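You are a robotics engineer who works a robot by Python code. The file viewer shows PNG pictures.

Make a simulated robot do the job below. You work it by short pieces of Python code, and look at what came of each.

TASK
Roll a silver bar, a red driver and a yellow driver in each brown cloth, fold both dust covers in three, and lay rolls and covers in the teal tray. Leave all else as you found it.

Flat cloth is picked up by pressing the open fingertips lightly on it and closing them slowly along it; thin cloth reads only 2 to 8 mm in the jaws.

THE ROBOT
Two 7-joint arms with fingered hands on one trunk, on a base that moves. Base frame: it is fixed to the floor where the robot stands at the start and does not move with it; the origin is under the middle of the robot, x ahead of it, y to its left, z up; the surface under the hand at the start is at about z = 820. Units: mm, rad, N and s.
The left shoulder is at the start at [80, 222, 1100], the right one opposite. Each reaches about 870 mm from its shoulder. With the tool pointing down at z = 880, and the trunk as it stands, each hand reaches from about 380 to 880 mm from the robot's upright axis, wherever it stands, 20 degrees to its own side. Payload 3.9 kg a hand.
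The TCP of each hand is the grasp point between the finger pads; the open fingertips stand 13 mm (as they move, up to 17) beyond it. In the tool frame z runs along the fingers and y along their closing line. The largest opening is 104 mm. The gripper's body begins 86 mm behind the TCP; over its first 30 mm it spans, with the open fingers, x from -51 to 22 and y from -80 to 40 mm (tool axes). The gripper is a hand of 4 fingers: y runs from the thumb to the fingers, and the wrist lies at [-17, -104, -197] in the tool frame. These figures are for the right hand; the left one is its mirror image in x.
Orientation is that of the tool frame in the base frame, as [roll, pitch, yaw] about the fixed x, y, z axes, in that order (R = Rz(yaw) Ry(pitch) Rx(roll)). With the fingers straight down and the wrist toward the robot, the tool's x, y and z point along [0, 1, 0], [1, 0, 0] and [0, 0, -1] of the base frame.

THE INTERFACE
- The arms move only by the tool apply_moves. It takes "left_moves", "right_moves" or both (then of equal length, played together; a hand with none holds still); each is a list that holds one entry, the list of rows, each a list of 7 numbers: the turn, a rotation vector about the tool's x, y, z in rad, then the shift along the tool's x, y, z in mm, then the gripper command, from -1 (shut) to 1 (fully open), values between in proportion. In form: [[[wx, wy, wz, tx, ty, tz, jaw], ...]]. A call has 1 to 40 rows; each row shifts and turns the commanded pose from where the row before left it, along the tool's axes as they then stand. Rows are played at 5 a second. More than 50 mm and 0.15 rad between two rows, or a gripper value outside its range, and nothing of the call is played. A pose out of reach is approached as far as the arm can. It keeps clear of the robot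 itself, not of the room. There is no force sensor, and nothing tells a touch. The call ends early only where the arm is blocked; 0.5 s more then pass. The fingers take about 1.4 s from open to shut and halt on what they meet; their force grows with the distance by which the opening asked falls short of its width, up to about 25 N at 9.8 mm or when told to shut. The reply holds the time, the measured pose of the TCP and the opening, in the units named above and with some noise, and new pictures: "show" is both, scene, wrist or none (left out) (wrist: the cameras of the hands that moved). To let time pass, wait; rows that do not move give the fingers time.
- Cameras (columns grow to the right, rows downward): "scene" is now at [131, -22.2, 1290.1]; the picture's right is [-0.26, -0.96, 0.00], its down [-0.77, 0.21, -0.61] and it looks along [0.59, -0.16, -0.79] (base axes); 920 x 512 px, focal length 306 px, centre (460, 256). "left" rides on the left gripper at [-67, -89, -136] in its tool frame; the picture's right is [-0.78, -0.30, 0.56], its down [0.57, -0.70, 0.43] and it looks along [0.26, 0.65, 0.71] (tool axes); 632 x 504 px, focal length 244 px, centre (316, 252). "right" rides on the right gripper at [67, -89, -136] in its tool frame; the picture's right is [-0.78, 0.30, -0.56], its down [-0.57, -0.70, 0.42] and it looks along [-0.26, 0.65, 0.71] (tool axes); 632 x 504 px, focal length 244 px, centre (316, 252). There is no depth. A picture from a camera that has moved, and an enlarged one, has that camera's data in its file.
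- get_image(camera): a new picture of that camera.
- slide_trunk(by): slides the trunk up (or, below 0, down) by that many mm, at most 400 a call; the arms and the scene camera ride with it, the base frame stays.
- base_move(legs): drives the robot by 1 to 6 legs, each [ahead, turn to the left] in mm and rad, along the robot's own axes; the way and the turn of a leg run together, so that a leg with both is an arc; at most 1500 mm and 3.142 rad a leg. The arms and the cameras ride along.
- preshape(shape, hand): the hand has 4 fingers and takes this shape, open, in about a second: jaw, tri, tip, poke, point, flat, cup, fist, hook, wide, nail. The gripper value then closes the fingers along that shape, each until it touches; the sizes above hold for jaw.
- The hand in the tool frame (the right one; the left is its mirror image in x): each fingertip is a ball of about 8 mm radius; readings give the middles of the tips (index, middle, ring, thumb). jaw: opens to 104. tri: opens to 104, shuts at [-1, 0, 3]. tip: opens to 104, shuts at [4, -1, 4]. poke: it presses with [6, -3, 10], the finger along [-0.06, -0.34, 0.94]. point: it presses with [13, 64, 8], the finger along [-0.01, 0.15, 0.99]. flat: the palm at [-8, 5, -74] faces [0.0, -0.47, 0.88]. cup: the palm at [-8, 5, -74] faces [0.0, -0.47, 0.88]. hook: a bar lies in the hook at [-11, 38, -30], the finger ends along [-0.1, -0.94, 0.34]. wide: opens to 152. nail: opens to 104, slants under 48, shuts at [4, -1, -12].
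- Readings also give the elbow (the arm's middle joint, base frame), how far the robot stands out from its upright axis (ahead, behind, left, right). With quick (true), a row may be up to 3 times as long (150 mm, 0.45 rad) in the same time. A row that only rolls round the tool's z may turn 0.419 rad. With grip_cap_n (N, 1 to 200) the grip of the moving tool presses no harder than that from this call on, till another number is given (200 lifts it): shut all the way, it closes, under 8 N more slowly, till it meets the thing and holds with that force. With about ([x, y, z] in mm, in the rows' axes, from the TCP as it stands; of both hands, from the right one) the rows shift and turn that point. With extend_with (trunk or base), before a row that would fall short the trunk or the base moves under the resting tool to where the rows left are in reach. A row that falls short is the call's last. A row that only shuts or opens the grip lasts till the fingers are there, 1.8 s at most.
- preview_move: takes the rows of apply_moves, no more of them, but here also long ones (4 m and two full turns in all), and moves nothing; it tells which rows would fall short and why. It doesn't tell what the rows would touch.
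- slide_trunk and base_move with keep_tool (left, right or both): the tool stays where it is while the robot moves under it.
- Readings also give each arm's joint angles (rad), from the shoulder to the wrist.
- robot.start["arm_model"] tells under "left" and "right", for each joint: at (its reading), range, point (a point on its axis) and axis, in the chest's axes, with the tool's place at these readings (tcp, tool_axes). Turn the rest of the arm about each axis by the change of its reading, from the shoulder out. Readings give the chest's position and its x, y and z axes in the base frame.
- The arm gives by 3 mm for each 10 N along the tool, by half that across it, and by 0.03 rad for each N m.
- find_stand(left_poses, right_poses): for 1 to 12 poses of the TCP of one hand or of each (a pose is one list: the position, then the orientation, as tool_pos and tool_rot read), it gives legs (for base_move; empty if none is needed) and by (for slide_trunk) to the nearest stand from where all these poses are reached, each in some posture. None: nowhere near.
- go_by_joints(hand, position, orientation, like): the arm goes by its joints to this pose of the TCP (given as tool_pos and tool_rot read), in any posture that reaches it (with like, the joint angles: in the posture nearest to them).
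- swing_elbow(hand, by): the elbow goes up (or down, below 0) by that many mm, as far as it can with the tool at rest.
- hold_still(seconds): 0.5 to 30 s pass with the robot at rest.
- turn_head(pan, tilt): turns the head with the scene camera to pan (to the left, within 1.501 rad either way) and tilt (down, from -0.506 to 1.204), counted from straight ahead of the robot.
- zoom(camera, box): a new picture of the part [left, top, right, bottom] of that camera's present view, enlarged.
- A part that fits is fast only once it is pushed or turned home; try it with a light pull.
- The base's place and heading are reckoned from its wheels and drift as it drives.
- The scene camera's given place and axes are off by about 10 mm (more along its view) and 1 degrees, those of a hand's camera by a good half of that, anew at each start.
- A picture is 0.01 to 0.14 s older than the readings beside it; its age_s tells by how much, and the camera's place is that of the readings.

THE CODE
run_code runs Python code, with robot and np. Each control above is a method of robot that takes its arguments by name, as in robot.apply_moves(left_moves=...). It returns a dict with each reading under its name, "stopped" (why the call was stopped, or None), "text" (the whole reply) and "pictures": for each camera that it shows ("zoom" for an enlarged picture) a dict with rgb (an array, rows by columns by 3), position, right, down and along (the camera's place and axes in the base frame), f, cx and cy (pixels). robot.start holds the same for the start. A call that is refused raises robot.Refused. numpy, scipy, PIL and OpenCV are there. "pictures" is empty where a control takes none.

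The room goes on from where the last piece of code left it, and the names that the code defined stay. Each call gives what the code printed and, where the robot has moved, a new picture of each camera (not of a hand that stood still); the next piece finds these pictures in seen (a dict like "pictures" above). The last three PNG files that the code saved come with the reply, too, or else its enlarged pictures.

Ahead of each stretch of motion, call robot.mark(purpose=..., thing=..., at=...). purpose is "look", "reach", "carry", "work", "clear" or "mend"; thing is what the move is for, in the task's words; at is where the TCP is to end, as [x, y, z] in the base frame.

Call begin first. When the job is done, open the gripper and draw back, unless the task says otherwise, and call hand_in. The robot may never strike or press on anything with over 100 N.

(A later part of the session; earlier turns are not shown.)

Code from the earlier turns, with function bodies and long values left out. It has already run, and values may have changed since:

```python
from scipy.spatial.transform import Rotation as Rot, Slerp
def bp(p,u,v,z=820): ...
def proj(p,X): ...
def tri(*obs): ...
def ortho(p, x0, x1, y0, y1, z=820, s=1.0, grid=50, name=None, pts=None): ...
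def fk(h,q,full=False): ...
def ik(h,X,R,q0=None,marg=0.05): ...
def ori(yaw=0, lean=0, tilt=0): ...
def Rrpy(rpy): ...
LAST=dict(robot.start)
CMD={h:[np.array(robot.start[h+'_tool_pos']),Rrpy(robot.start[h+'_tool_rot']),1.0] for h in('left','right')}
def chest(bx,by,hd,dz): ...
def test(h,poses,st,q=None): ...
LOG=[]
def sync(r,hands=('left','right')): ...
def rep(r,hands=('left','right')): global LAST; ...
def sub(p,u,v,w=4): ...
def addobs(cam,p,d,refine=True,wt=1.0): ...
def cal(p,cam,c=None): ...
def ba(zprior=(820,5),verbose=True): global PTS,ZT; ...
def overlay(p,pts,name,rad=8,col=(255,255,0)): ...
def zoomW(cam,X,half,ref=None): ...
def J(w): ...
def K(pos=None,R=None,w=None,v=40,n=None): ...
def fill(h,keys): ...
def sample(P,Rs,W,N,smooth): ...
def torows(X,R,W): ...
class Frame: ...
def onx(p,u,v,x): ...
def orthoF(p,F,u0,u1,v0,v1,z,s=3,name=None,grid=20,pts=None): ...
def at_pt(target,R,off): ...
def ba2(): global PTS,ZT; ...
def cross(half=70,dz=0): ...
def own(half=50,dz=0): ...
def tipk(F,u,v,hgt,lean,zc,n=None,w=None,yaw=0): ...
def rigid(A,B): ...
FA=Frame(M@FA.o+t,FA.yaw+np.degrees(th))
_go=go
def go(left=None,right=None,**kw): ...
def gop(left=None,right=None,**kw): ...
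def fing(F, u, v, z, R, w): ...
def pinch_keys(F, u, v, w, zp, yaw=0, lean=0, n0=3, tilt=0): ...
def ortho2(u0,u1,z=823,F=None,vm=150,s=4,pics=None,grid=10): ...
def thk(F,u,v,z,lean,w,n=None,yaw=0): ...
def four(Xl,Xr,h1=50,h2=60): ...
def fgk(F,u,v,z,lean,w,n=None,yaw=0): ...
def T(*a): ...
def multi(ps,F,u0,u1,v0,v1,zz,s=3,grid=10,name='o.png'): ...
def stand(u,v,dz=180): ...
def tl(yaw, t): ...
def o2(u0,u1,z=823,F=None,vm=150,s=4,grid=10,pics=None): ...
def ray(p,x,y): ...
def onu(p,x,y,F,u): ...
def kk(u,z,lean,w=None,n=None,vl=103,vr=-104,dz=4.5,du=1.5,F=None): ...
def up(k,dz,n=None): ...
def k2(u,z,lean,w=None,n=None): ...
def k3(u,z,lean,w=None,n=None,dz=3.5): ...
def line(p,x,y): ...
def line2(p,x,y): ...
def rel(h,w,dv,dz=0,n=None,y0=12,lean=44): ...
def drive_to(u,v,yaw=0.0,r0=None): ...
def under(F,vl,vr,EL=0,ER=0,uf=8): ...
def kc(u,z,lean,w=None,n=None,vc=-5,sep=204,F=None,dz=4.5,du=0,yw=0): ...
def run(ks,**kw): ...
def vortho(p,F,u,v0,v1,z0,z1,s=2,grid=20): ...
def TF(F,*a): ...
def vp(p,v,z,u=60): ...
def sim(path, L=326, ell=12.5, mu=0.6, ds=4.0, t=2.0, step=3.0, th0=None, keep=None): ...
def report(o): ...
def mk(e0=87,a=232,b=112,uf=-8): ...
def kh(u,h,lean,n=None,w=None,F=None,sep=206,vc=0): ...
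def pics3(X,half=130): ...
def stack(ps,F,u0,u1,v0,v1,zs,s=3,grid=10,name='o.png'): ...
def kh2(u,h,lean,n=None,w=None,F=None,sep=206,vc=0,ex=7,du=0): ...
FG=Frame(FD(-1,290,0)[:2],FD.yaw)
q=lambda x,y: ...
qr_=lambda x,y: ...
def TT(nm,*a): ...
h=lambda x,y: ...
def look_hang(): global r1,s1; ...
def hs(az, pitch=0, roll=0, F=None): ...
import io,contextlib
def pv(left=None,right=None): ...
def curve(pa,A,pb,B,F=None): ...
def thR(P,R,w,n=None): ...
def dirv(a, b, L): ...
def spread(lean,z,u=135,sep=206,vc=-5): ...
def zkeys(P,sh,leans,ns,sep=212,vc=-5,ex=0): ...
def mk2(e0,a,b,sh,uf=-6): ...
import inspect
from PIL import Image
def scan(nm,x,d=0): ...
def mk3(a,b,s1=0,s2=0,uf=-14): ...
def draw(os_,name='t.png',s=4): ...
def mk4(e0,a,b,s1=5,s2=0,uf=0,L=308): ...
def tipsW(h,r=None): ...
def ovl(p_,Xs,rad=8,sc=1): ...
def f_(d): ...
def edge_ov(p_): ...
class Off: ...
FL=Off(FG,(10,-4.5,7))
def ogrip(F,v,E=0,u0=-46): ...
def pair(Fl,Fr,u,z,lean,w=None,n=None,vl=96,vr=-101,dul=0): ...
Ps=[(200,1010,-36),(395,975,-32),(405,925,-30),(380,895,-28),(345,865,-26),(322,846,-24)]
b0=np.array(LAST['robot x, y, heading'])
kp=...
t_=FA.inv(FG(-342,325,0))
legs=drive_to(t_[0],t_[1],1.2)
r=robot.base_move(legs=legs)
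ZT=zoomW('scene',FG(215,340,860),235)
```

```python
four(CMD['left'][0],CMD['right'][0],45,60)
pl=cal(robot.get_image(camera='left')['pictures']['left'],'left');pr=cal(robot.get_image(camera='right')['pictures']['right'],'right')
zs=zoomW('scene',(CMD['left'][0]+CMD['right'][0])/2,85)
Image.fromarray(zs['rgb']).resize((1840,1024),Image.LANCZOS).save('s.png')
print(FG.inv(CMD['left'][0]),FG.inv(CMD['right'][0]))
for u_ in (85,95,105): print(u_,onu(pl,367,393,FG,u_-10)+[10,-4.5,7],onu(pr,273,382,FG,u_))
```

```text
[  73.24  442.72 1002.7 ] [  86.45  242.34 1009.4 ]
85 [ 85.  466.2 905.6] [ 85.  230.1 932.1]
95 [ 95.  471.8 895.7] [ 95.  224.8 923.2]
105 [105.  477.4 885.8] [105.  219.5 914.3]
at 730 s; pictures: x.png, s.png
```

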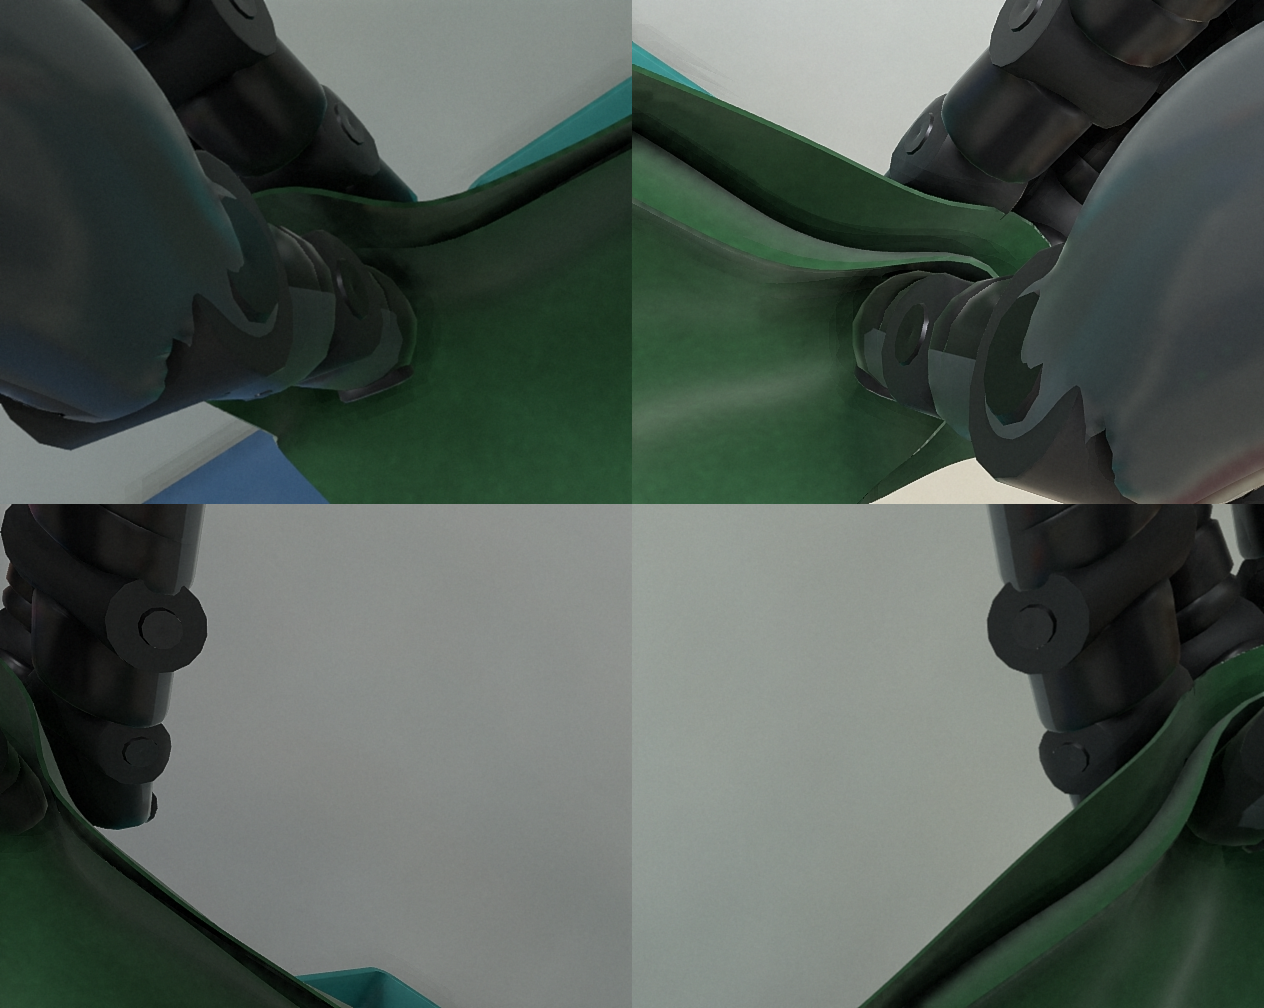

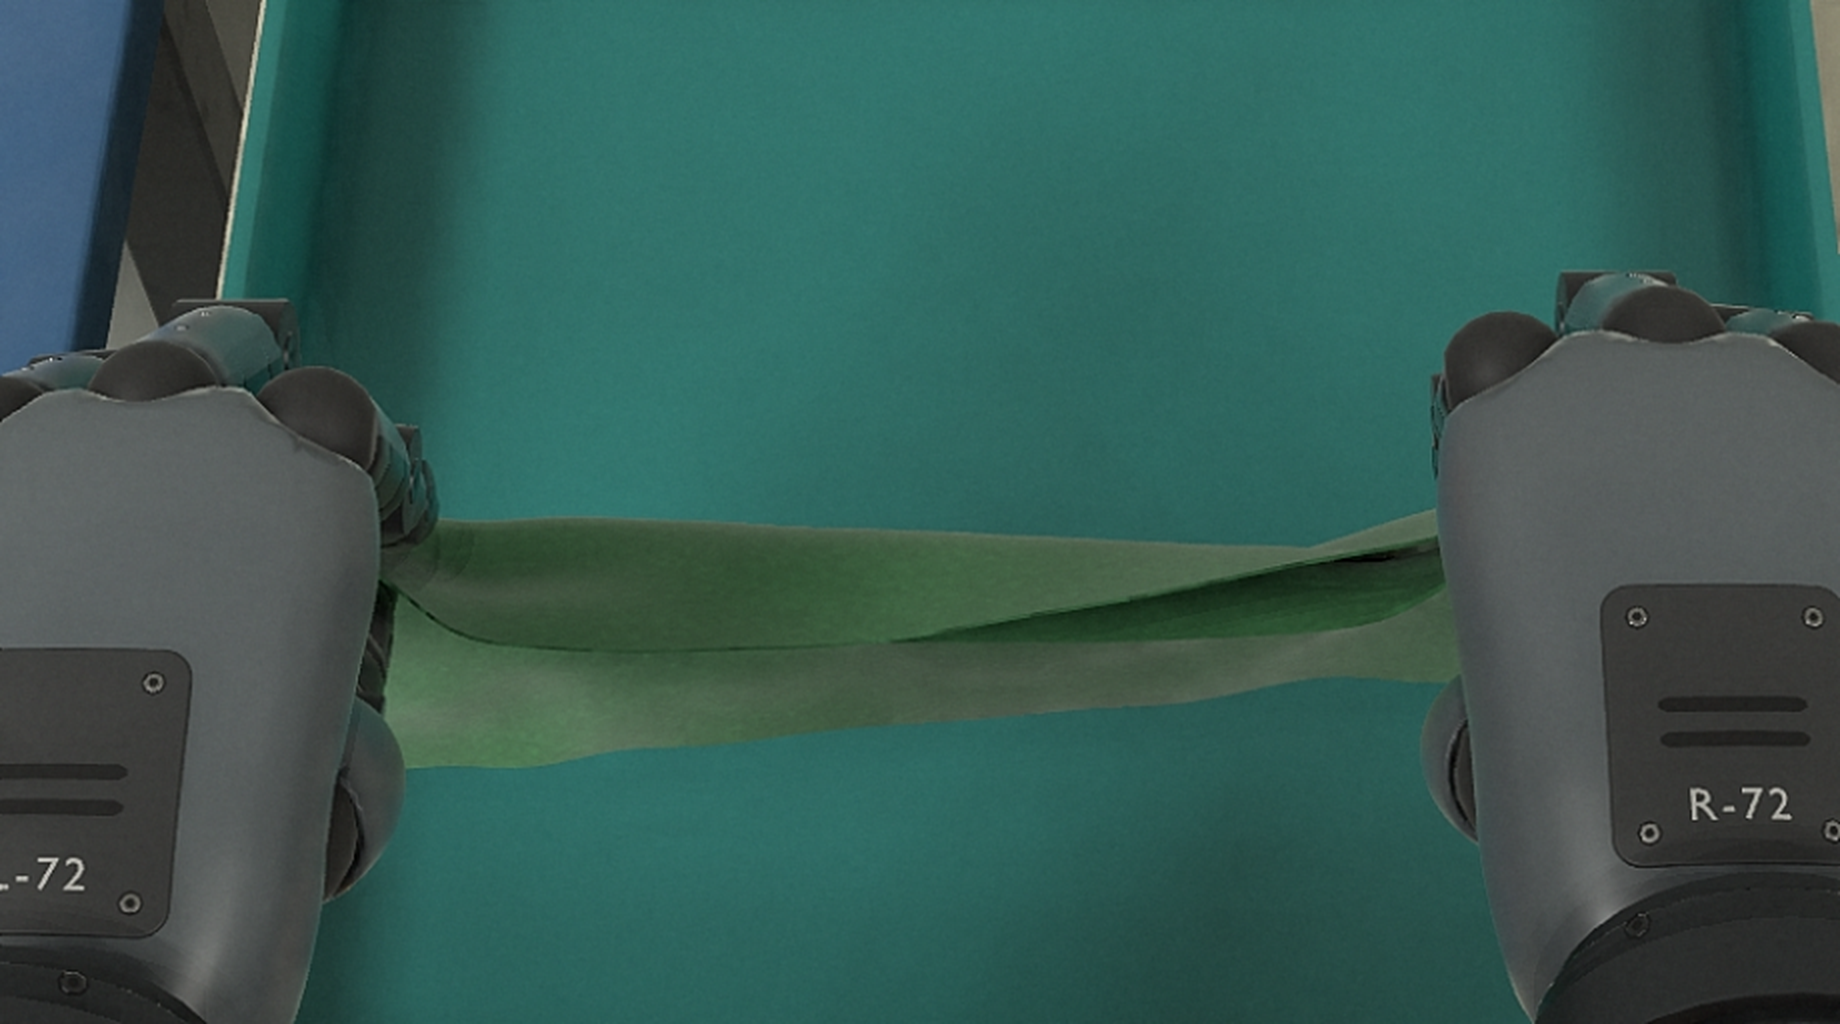

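```python
FL=Off(FG,(8,-4.5,7))
def pr2(Fl,Fr,l,r_,lean,vl,vr,w=None,n=None): return K(Fl(l[0],vl,l[1]),Fl.R(0,lean),w,n=n),K(Fr(r_[0],vr,r_[1]),Fr.R(0,lean),w,n=n)
vl,vr=425,228.5
path=[((230,1012),(230,1006),-35,5),((380,990),(378,976),-32,5),((397,952),(394,935),-30,3),((396,929),(393,912),-30,2),((372,903),(372,890),-28,3),((338,872),(345,866),-26,3),((305,848),(321,847),-24,4)]
ks=[pr2(FL,FG,a1,a2,l_,vl,vr,n=n_) for a1,a2,l_,n_ in path]
robot.mark(purpose="carry",thing="green dust cover",at=[float(x) for x in ks[-1][0]['pos']])
print(pv([k[0] for k in ks],[k[1] for k in ks]))
r=run(ks[:3])
ps=pics3(FG(380,327,860),130)
Image.fromarray(ps[0]['rgb']).resize((1840,1024),Image.LANCZOS).save('s.png')
```

```text
every row is in reach
t 733.6 stopped None chest [-4.4, 517.9, 1396.2]
  left [740.8 539.9 945.2] d [-0.22  0.33  0.2 ] dR [ 0.  -0.2 -0.1] w 0.0 elb [272.1, 756.0, 1164.9] q [0.515, 0.257, -0.382, 1.086, 2.782, 0.449, -2.269]
    tips [[-7.5, 5.0, 4.8], [11.0, 4.9, 4.9], [29.2, 0.5, -0.1], [1.6, -9.3, 4.3]] z [943.6, 943.4, 945.6, 936.8]
  right [721.5 339.7 935.5] d [-0.1   0.25  0.5 ] dR [ 0.3 -0.3 -0.1] w 0.0 elb [278.0, 203.0, 1239.1] q [0.929, 0.428, -1.635, 0.82, -0.463, -0.648, 2.269]
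    tips [[7.6, 1.9, 3.4], [-11.0, 0.2, 2.7], [-29.0, 0.8, 1.4], [-0.9, -12.0, 2.4]] z [933.6, 933.2, 934.5, 927.4]
at 734 s; pictures: scene, right, left, s.png
```

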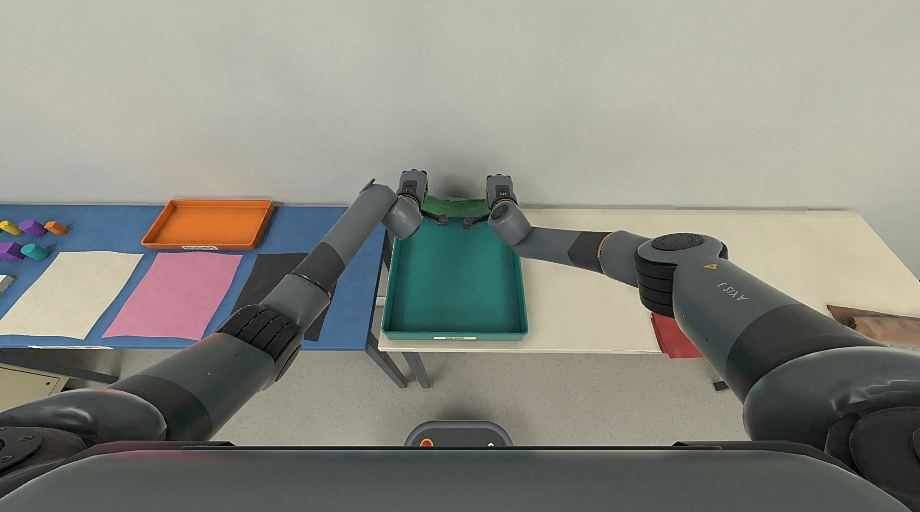

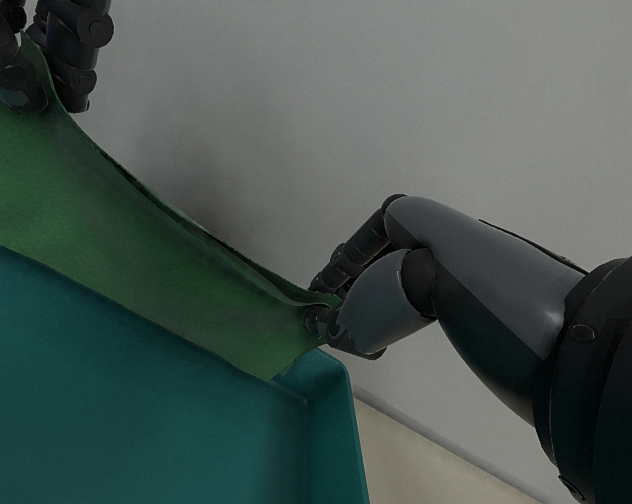

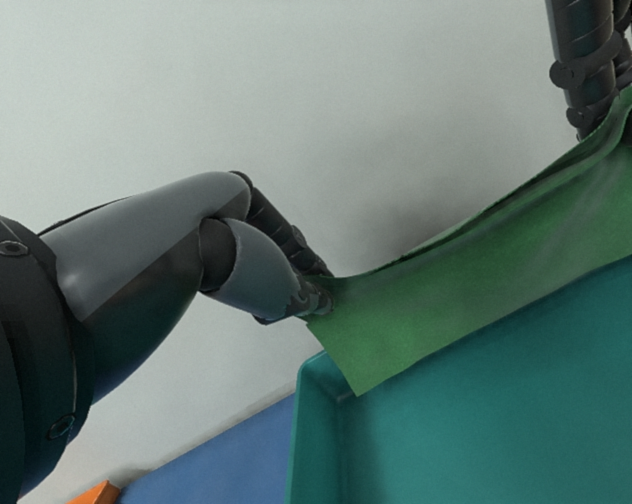

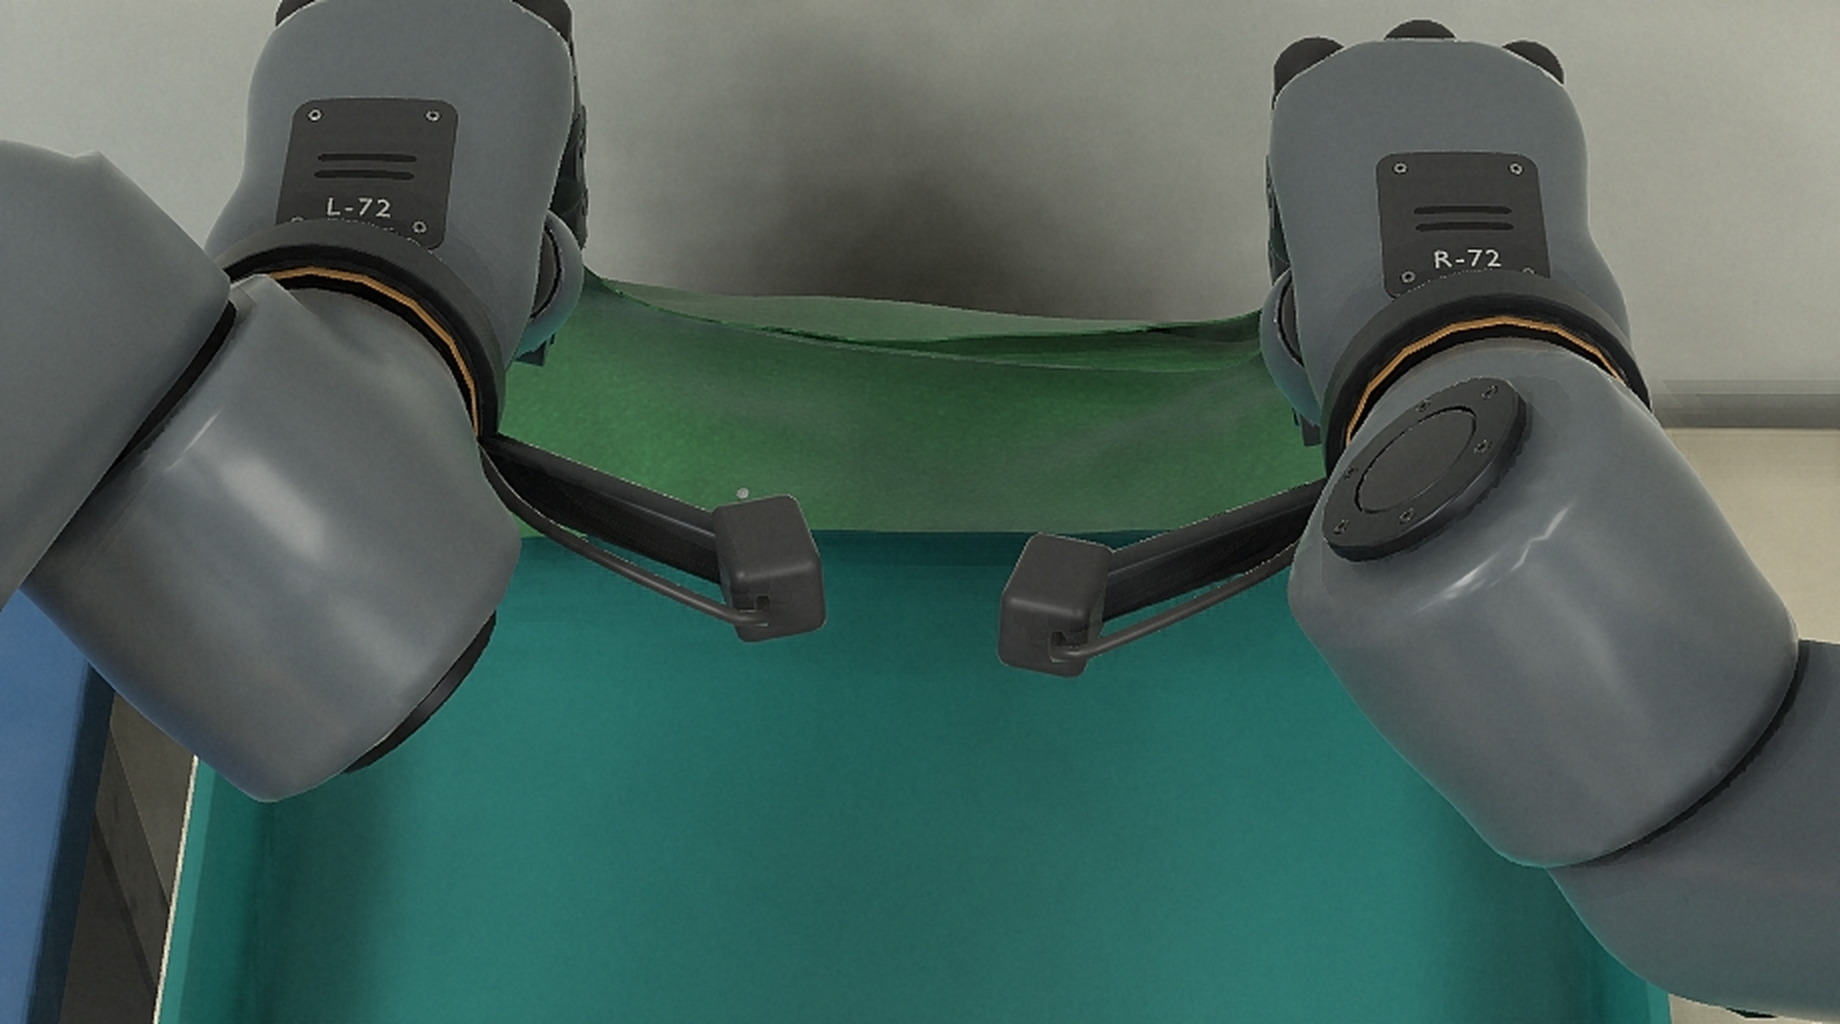

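```python
r=run(ks[3:])
ps=pics3(FG(360,327,840),115)
orthoF(ps[0],FG,260,440,150,510,828,s=4,name='s.png',grid=10)
```

```text
t 736.9 stopped None chest [-4.3, 517.9, 1396.0]
  left [650.2 551.  841.2] d [0.5  0.27 0.2 ] dR [-0.  -0.1 -0.1] w 0.0 elb [219.0, 765.1, 1135.0] q [0.319, 0.239, -0.454, 1.127, 2.625, 0.435, -2.115]
    tips [[-7.5, 5.0, 4.8], [11.0, 4.9, 4.9], [29.2, 0.5, -0.1], [1.6, -9.3, 4.3]] z [838.9, 838.7, 841.5, 833.5]
  right [649.2 349.  847.5] d [0.06 0.7  0.5 ] dR [-0.2 -0.   0.1] w 0.0 elb [251.8, 206.9, 1206.2] q [0.805, 0.389, -1.693, 0.808, -0.503, -0.67, 2.323]
    tips [[7.6, 1.9, 3.4], [-11.0, 0.2, 2.7], [-29.0, 0.8, 1.4], [-0.9, -12.0, 2.4]] z [845.1, 845.1, 846.6, 840.4]
at 739 s; pictures: scene, right, left, s.png
```

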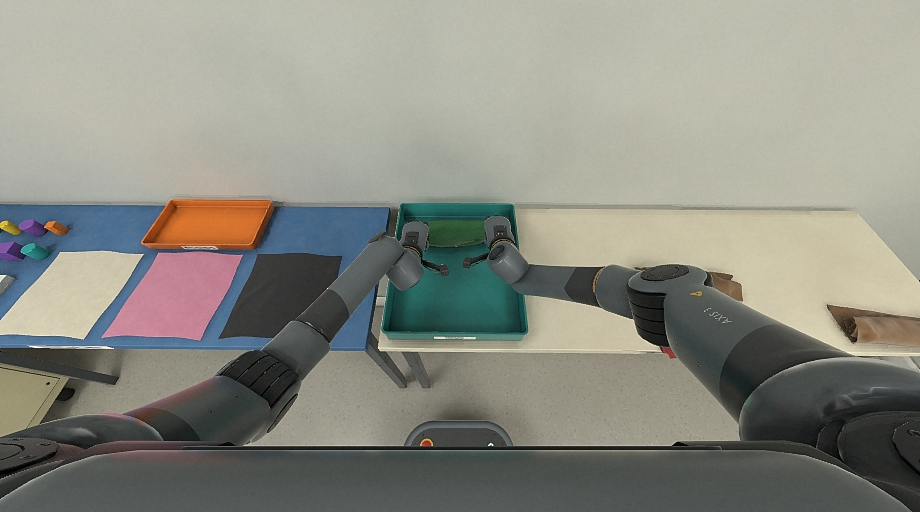

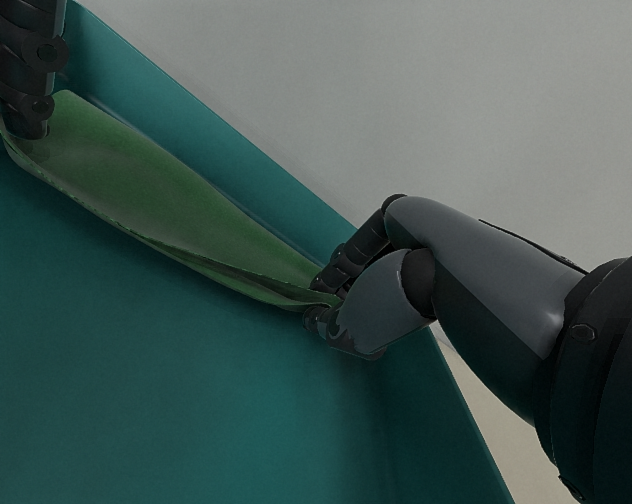

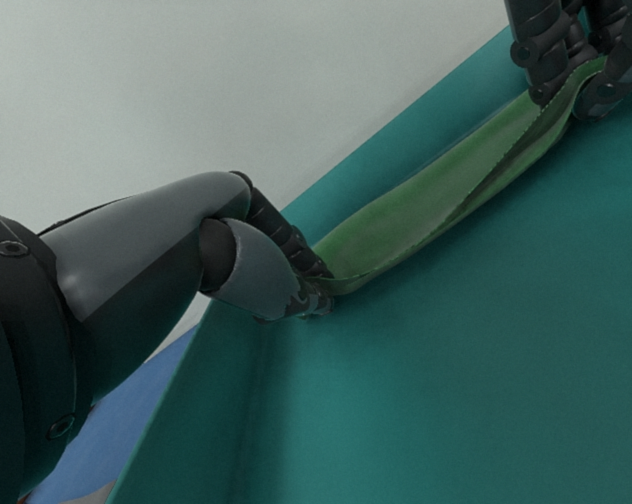

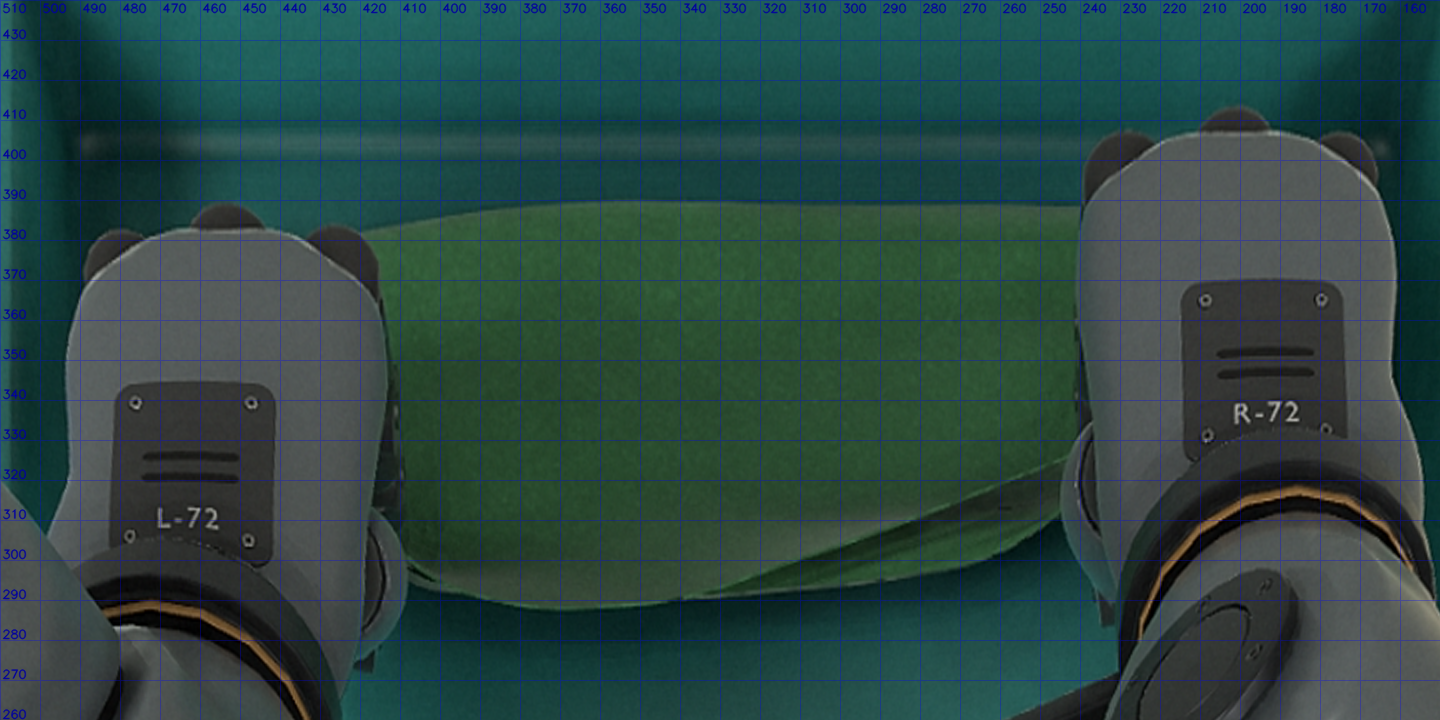

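```python
def thumbF(h,F): return F.inv(CMD[h][0]+CMD[h][1]@np.array([0,-9,3]))
tl,tr=thumbF('left',FL),thumbF('right',FG);print(tl,tr)
L=[thk(FL,tl[0],vl,tl[2],-24,22,n=2),thk(FL,tl[0]-30,vl,tl[2]-2,-24,40,n=4),K(FL(245,vl,905),FL.R(0,-25),56,n=3),K(FL(130,vl+45,1030),FL.R(0,-32),66,n=5)]
R_=[thk(FG,tr[0],vr,tr[2],-24,22,n=2),thk(FG,tr[0]-36,vr,tr[2]-2,-24,40,n=4),K(FG(255,vr,905),FG.R(0,-25),56,n=3),K(FG(100,vr-25,965),FG.R(0,-25),70,n=5)]
robot.mark(purpose="clear",thing="green dust cover",at=[float(x) for x in L[-1]['pos']])
r=gop(left=L,right=R_)
sc=zoomW('scene',FG(350,327,830),110)
orthoF(sc,FG,250,440,150,510,828,s=4,name='s.png',grid=10)
```

```text
[298.  425.  841.6] [314.  228.5 840.6]
t 743.5 stopped None chest [-2.9, 517.5, 1396.4]
  left [ 482.8  615.9 1023.2] d [ 1.35 -0.73  0.2 ] dR [ 0.1  0.1 -0.2] w 63.5 elb [39.0, 896.0, 1162.1] q [-0.333, 0.621, -0.36, 2.286, 2.766, 0.733, -2.262]
    tips [[-11.0, 39.5, 3.9], [11.1, 41.3, 3.6], [32.8, 40.5, -0.3], [0.1, -40.8, 2.1]] z [1040.7, 1042.0, 1044.9, 999.9]
  right [428.  350.3 965. ] d [ 1.26 -0.    0.  ] dR [-0.1 -0.2  0. ] w 71.8 elb [168.1, 61.9, 1260.0] q [0.653, 0.984, -1.751, 2.016, -0.6, -1.304, 2.094]
    tips [[10.7, 42.0, 4.5], [-10.2, 41.9, 3.4], [-32.7, 41.4, 0.4], [-0.1, -42.8, 2.3]] z [978.8, 979.8, 982.3, 944.7]
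at 744 s; pictures: scene, right, left, s.png
```

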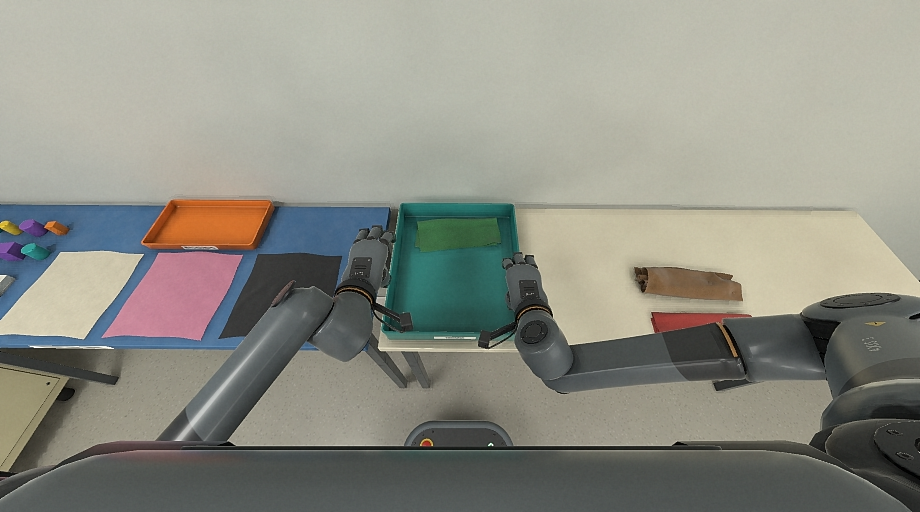

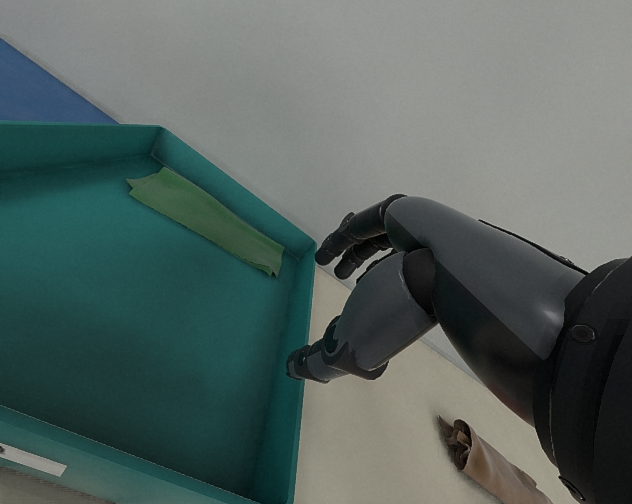

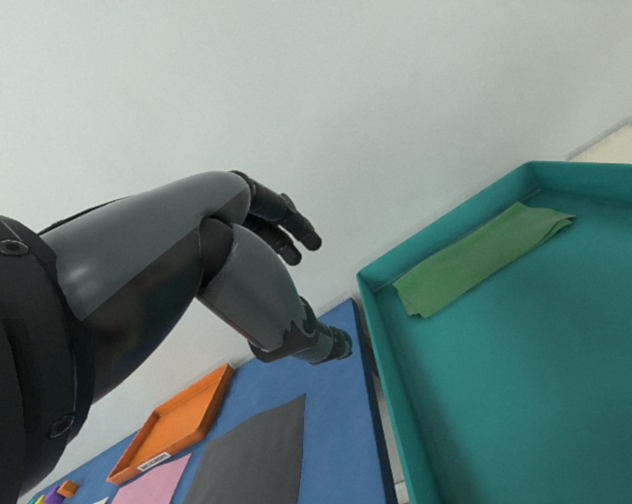

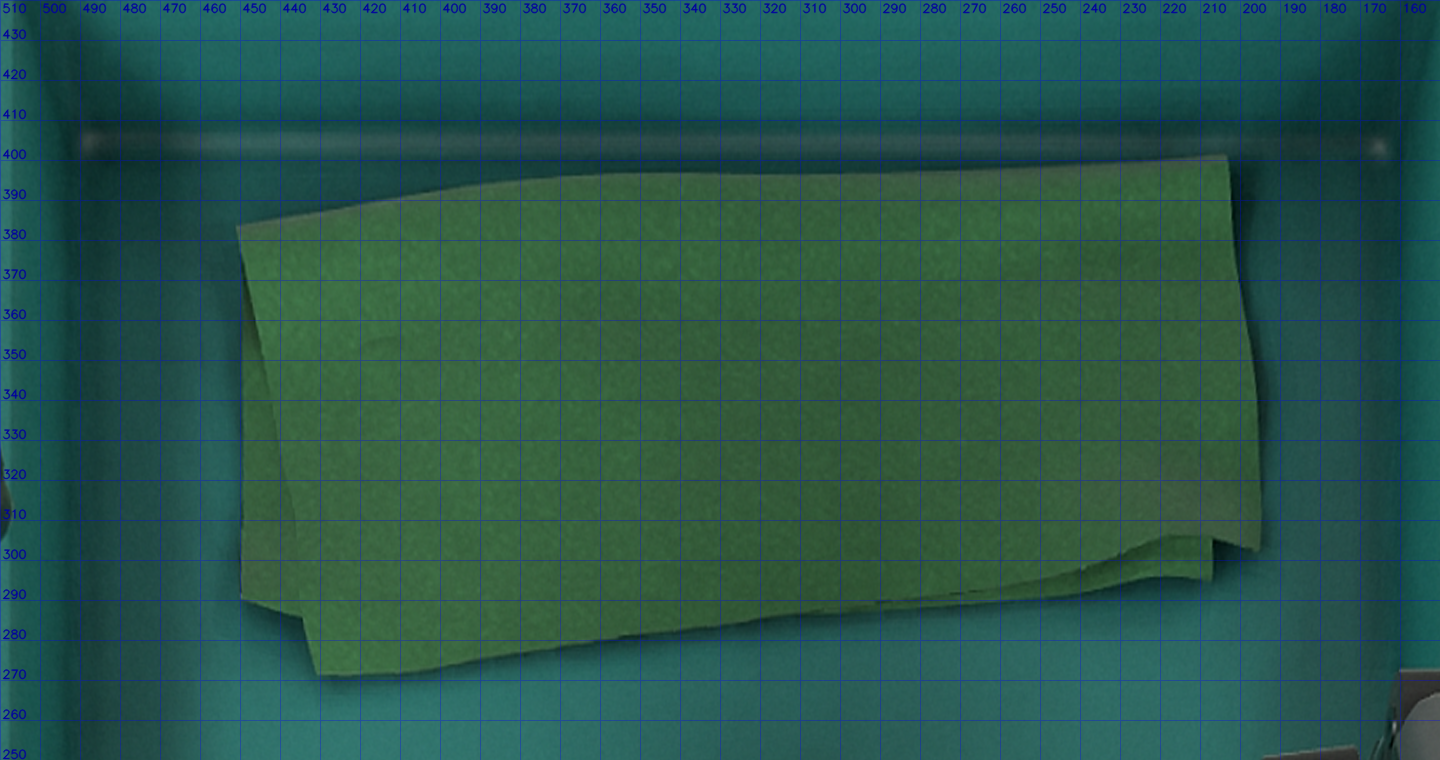

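```python
cp=np.array(LAST['chest position']);print([k for k in LAST if 'chest' in k])
Rc=Rot.from_euler('z',LAST['robot x, y, heading'][2]).as_matrix()
Xt=FG(85,440,1010);Rt=FG.R(0,-25)
q0=np.array(LAST['left_joint angles'])
q1,e_,a_=ik('left',Rc.T@(Xt-cp),Rc.T@Rt,np.array([0.13,0.7,-0.92,1.9,-0.06,-1.02,1.06]));print(q1,e_,a_)
for t in np.linspace(0,1,9):
    o=fk('left',q0+(q1-q0)*t,True);X=Rc@o[0]+cp;R=Rc@o[1]
    print(round(t,2),FG.inv(X).round(),'cam',FG.inv(X+R@np.array([-67,-89,-136])).round(),'thumb',FG.inv(X+R@np.array([0,-45,5])).round(),'ring',FG.inv(X+R@np.array([40,45,5])).round())
```

```text
['chest position', 'chest axes']
[-0.16  0.77 -0.93  2.14 -0.79 -1.    1.45] 0.001010490617788088 1.1644628316323944e-05
0.0 [ 124.  472. 1024.] cam [ -23.  406. 1092.] thumb [ 89. 472. 996.] ring [ 165.  512. 1043.]
0.12 [ 151.  449. 1062.] cam [ -16.  404. 1092.] thumb [ 125.  448. 1025.] ring [ 189.  488. 1088.]
0.25 [ 145.  404. 1085.] cam [ -31.  403. 1091.] thumb [ 125.  406. 1044.] ring [ 188.  436. 1113.]
0.38 [ 116.  360. 1077.] cam [ -53.  408. 1088.] thumb [  96.  367. 1038.] ring [ 167.  378. 1105.]
0.5 [  82.  337. 1044.] cam [ -70.  416. 1087.] thumb [  57.  353. 1009.] ring [ 138.  342. 1064.]
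0.62 [  58.  344. 1002.] cam [ -77.  415. 1089.] thumb [ 28. 366. 976.] ring [ 117.  344. 1010.]
0.75 [ 53. 373. 973.] cam [ -75.  404. 1089.] thumb [ 17. 394. 956.] ring [113. 381. 974.]
0.88 [ 66. 410. 973.] cam [ -65.  388. 1088.] thumb [ 25. 423. 958.] ring [121. 435. 977.]
1.0 [  85.  440. 1010.] cam [ -53.  373. 1096.] thumb [ 46. 440. 986.] ring [ 128.  480. 1024.]
at 744 s; pictures: none, as the robot has not moved
```

```python
robot.mark(purpose="reach",thing="red dust cover",at=[float(x) for x in Xt])
r=robot.go_by_joints(hand='left',position=[float(x) for x in Xt],orientation=[float(x) for x in Rot.from_matrix(Rt).as_euler('xyz')],like=[float(x) for x in q1]);sync(r,('left',));rep(r)
sc=zoomW('scene',FG(100,-290,830),200)
orthoF(sc,FG,-60,260,-480,-100,826,s=3,name='s.png',grid=20)
```

```text
t 748.3 stopped None chest [-4.4, 517.9, 1395.1]
  left [ 440.2  587.3 1009.8] d [0. 0. 0.] dR [0. 0. 0.] w 63.7 elb [89.0, 919.0, 1172.8] q [-0.148, 0.78, -0.934, 2.143, -0.782, -1.002, 1.45]
    tips [[-11.3, 41.6, 3.8], [11.1, 41.3, 3.6], [32.8, 40.5, -0.3], [0.1, -40.8, 2.1]] z [1024.0, 1024.0, 1027.2, 990.6]
  right [427.2 350.6 965.5] d [0.46 0.3  0.5 ] dR [-0.1 -0.2  0. ] w 72.0 elb [169.0, 61.0, 1259.8] q [0.654, 0.986, -1.749, 2.019, -0.597, -1.304, 2.091]
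    tips [[10.7, 42.0, 4.5], [-10.2, 41.9, 3.4], [-32.7, 41.4, 0.4], [-0.1, -42.8, 2.3]] z [979.3, 980.3, 982.8, 945.2]
at 748 s; pictures: scene, left, s.png
```

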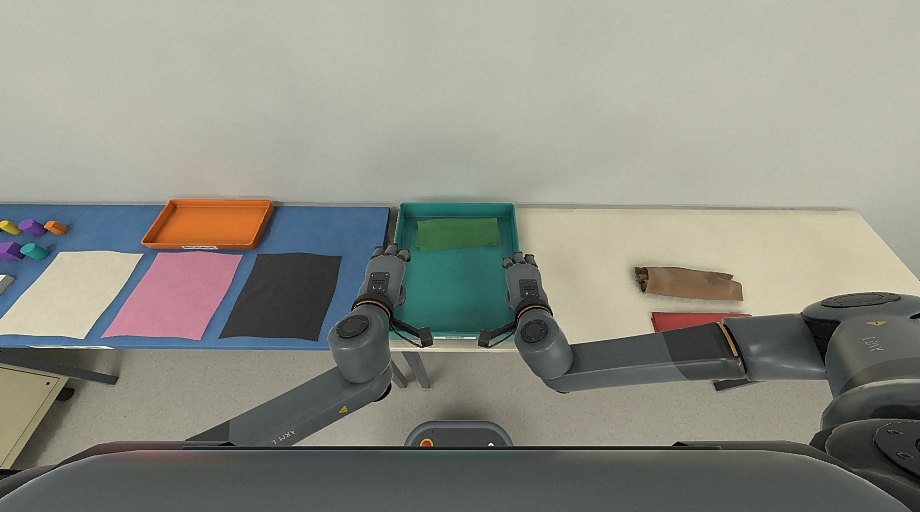

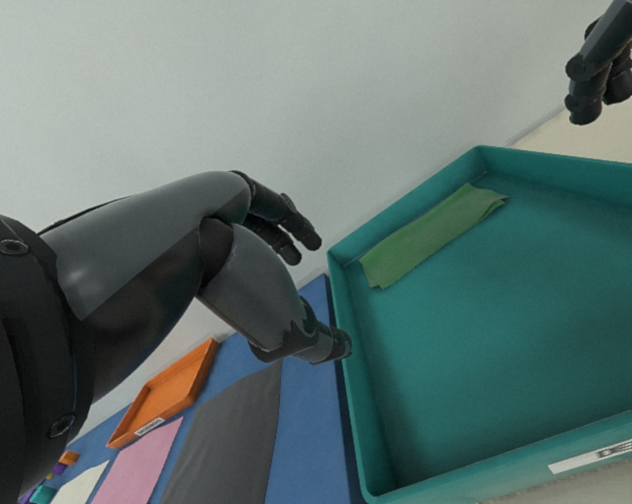

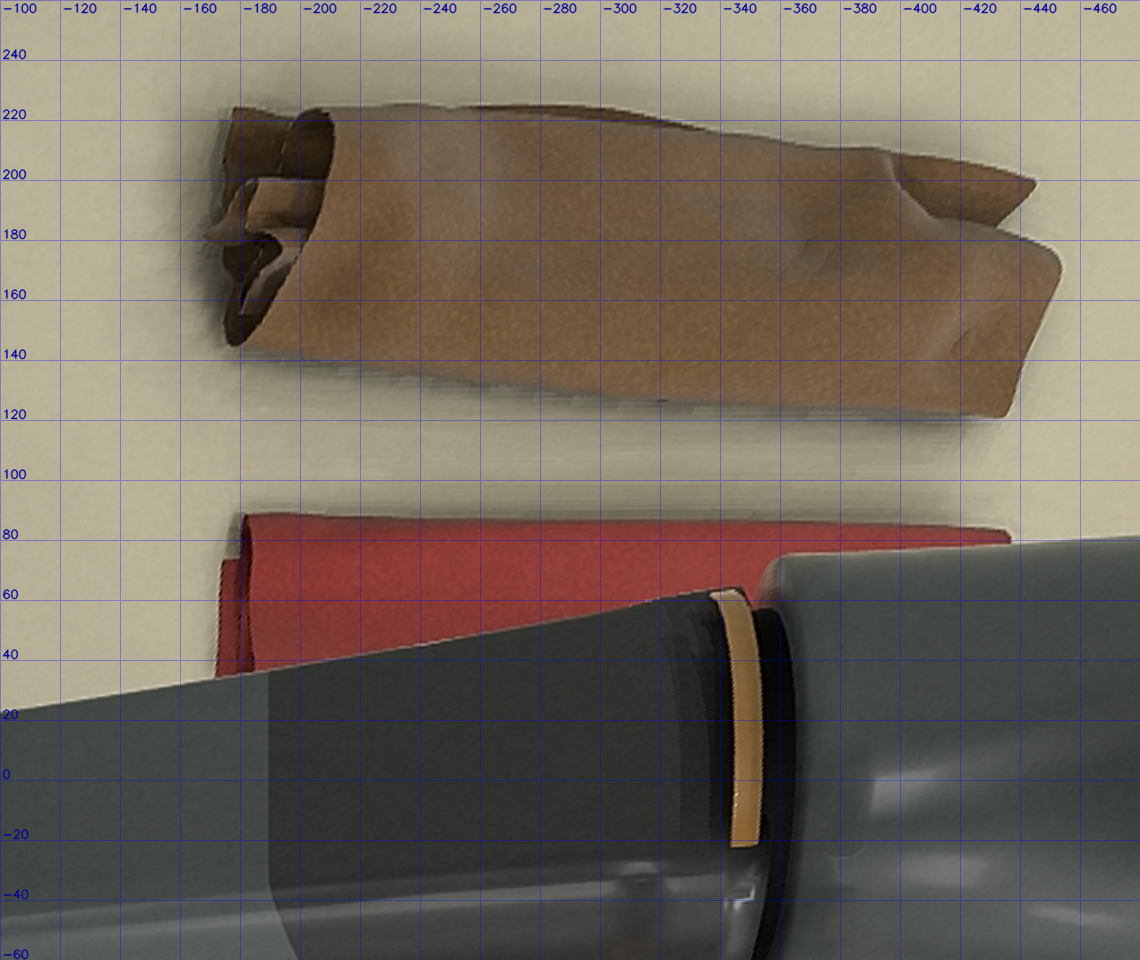

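```python
t_=FA.inv(FG(-415,-313,0));legs=drive_to(t_[0],t_[1],1.0);print(legs)
robot.mark(purpose="reach",thing="red dust cover",at=[float(x) for x in FG(20,-185,1010)])
r=robot.base_move(legs=legs);sync(r);rep(r);print(r['robot x, y, heading'],FG.inv(np.r_[r['robot x, y, heading'][:2],0]))
ps=pics3(FG(50,-305,830),150)
orthoF(ps[0],FG,-60,140,-480,-130,824,s=4,name='s.png',grid=10)
orthoF(cal(r['pictures']['scene'],'scene'),FG,-60,60,-900,520,822,s=1.3,name='t.png',grid=20)
```

```text
[[0, 1.4626711154155707], [-632.2705641134215, 0], [0, -1.4657846077839642]]
t 759.1 stopped None chest [-132.7, -101.5, 1395.3]
  left [ 308.5  -12.  1009.5] d [0. 0. 0.] dR [0. 0. 0.] w 63.7 elb [-59.0, 302.9, 1173.0] q [-0.15, 0.778, -0.932, 2.143, -0.782, -1.0, 1.447]
    tips [[-11.3, 41.6, 3.8], [11.1, 41.3, 3.6], [32.8, 40.5, -0.3], [0.1, -40.8, 2.1]] z [1023.6, 1023.6, 1026.8, 990.4]
  right [ 305.5 -249.2  966.1] d [0. 0. 0.] dR [0. 0. 0.] w 72.0 elb [60.0, -550.0, 1260.0] q [0.651, 0.988, -1.745, 2.021, -0.599, -1.304, 2.089]
    tips [[10.7, 42.0, 4.5], [-10.2, 41.9, 3.4], [-32.7, 41.4, 0.4], [-0.1, -42.8, 2.3]] z [979.9, 980.9, 983.4, 945.8]
[-134.5, -100.4, -0.077] [-402.41 -311.96    0.  ]
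at 759 s; pictures: scene, right, left, s.png, t.png
```

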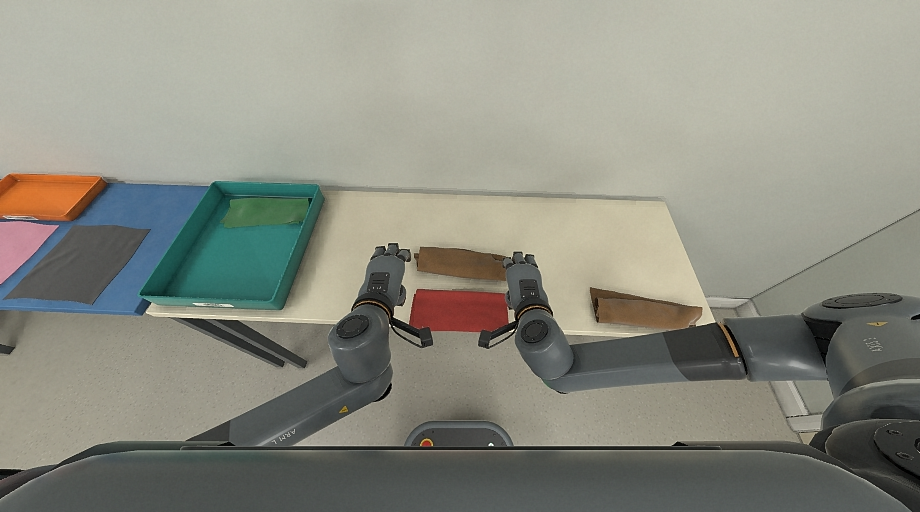

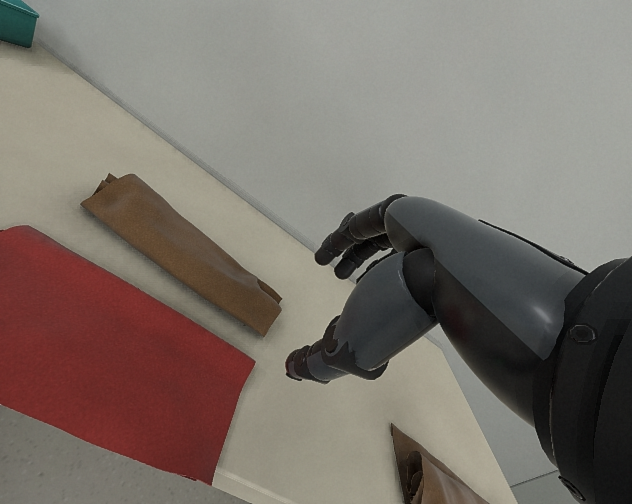

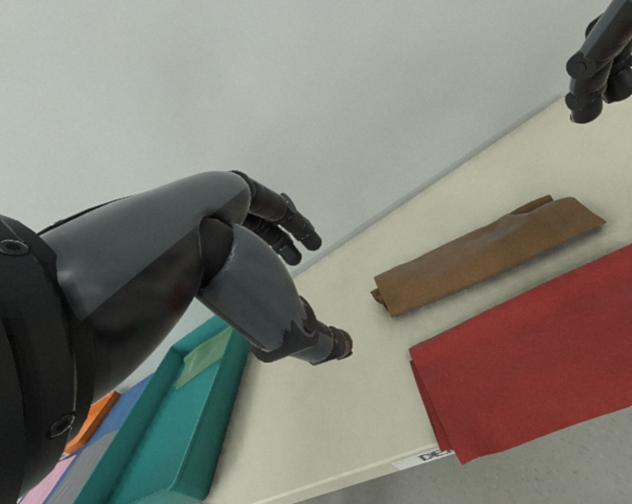

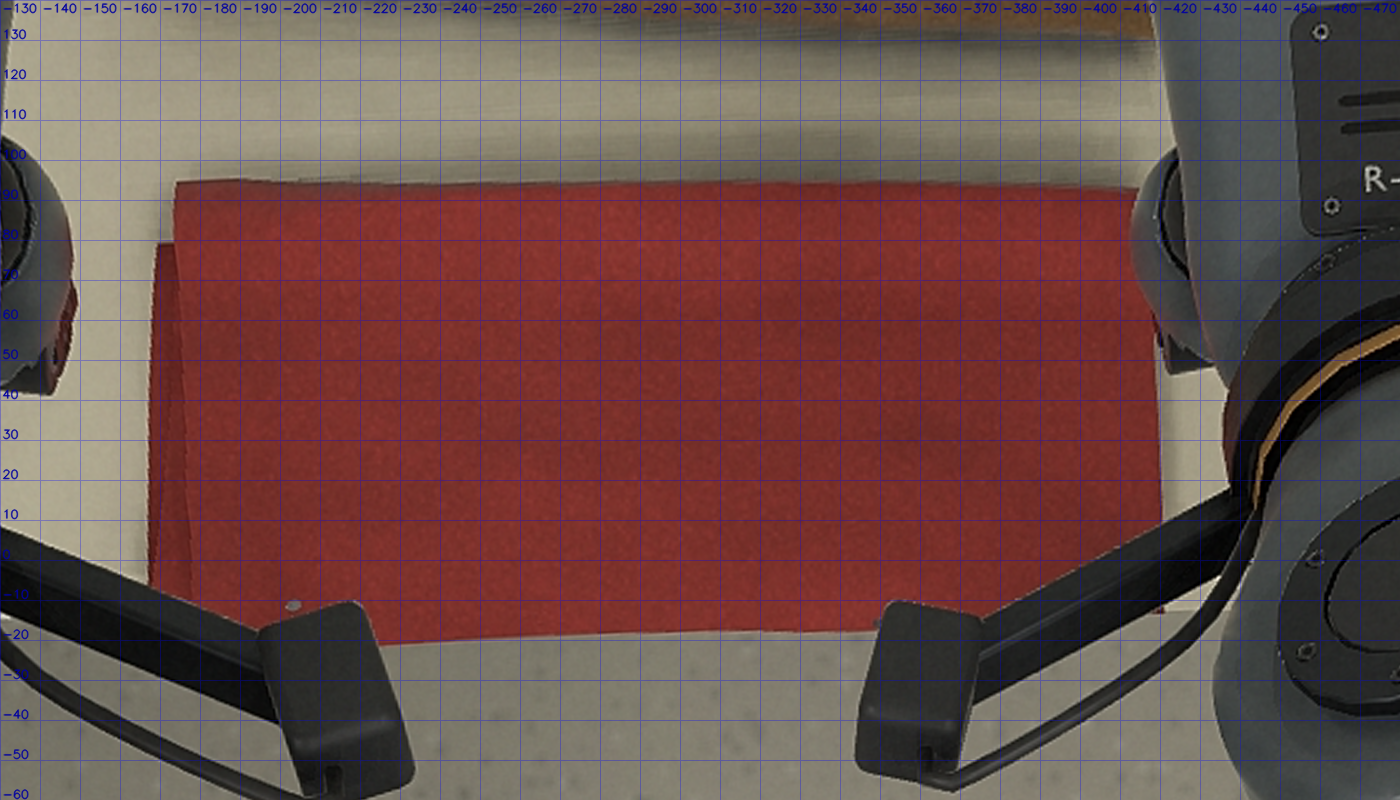

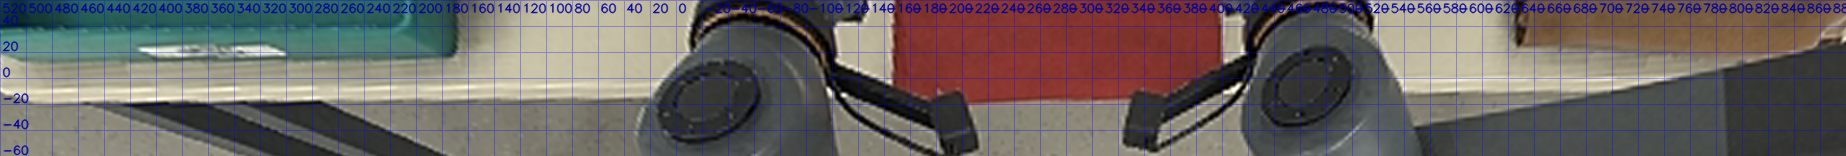

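```python
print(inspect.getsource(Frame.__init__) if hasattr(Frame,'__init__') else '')
import copy
def mkF(F,u,v,dyaw):
    G=copy.deepcopy(F);G.o=np.array(F(u,v,0)[:2]);G.yaw=F.yaw+dyaw;return G
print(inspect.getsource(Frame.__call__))
```

```text
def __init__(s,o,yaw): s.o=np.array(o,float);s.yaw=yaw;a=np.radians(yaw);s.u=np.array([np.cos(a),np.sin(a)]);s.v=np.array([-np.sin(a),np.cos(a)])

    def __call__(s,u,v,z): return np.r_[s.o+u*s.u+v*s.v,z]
at 759 s; pictures: none, as the robot has not moved
```

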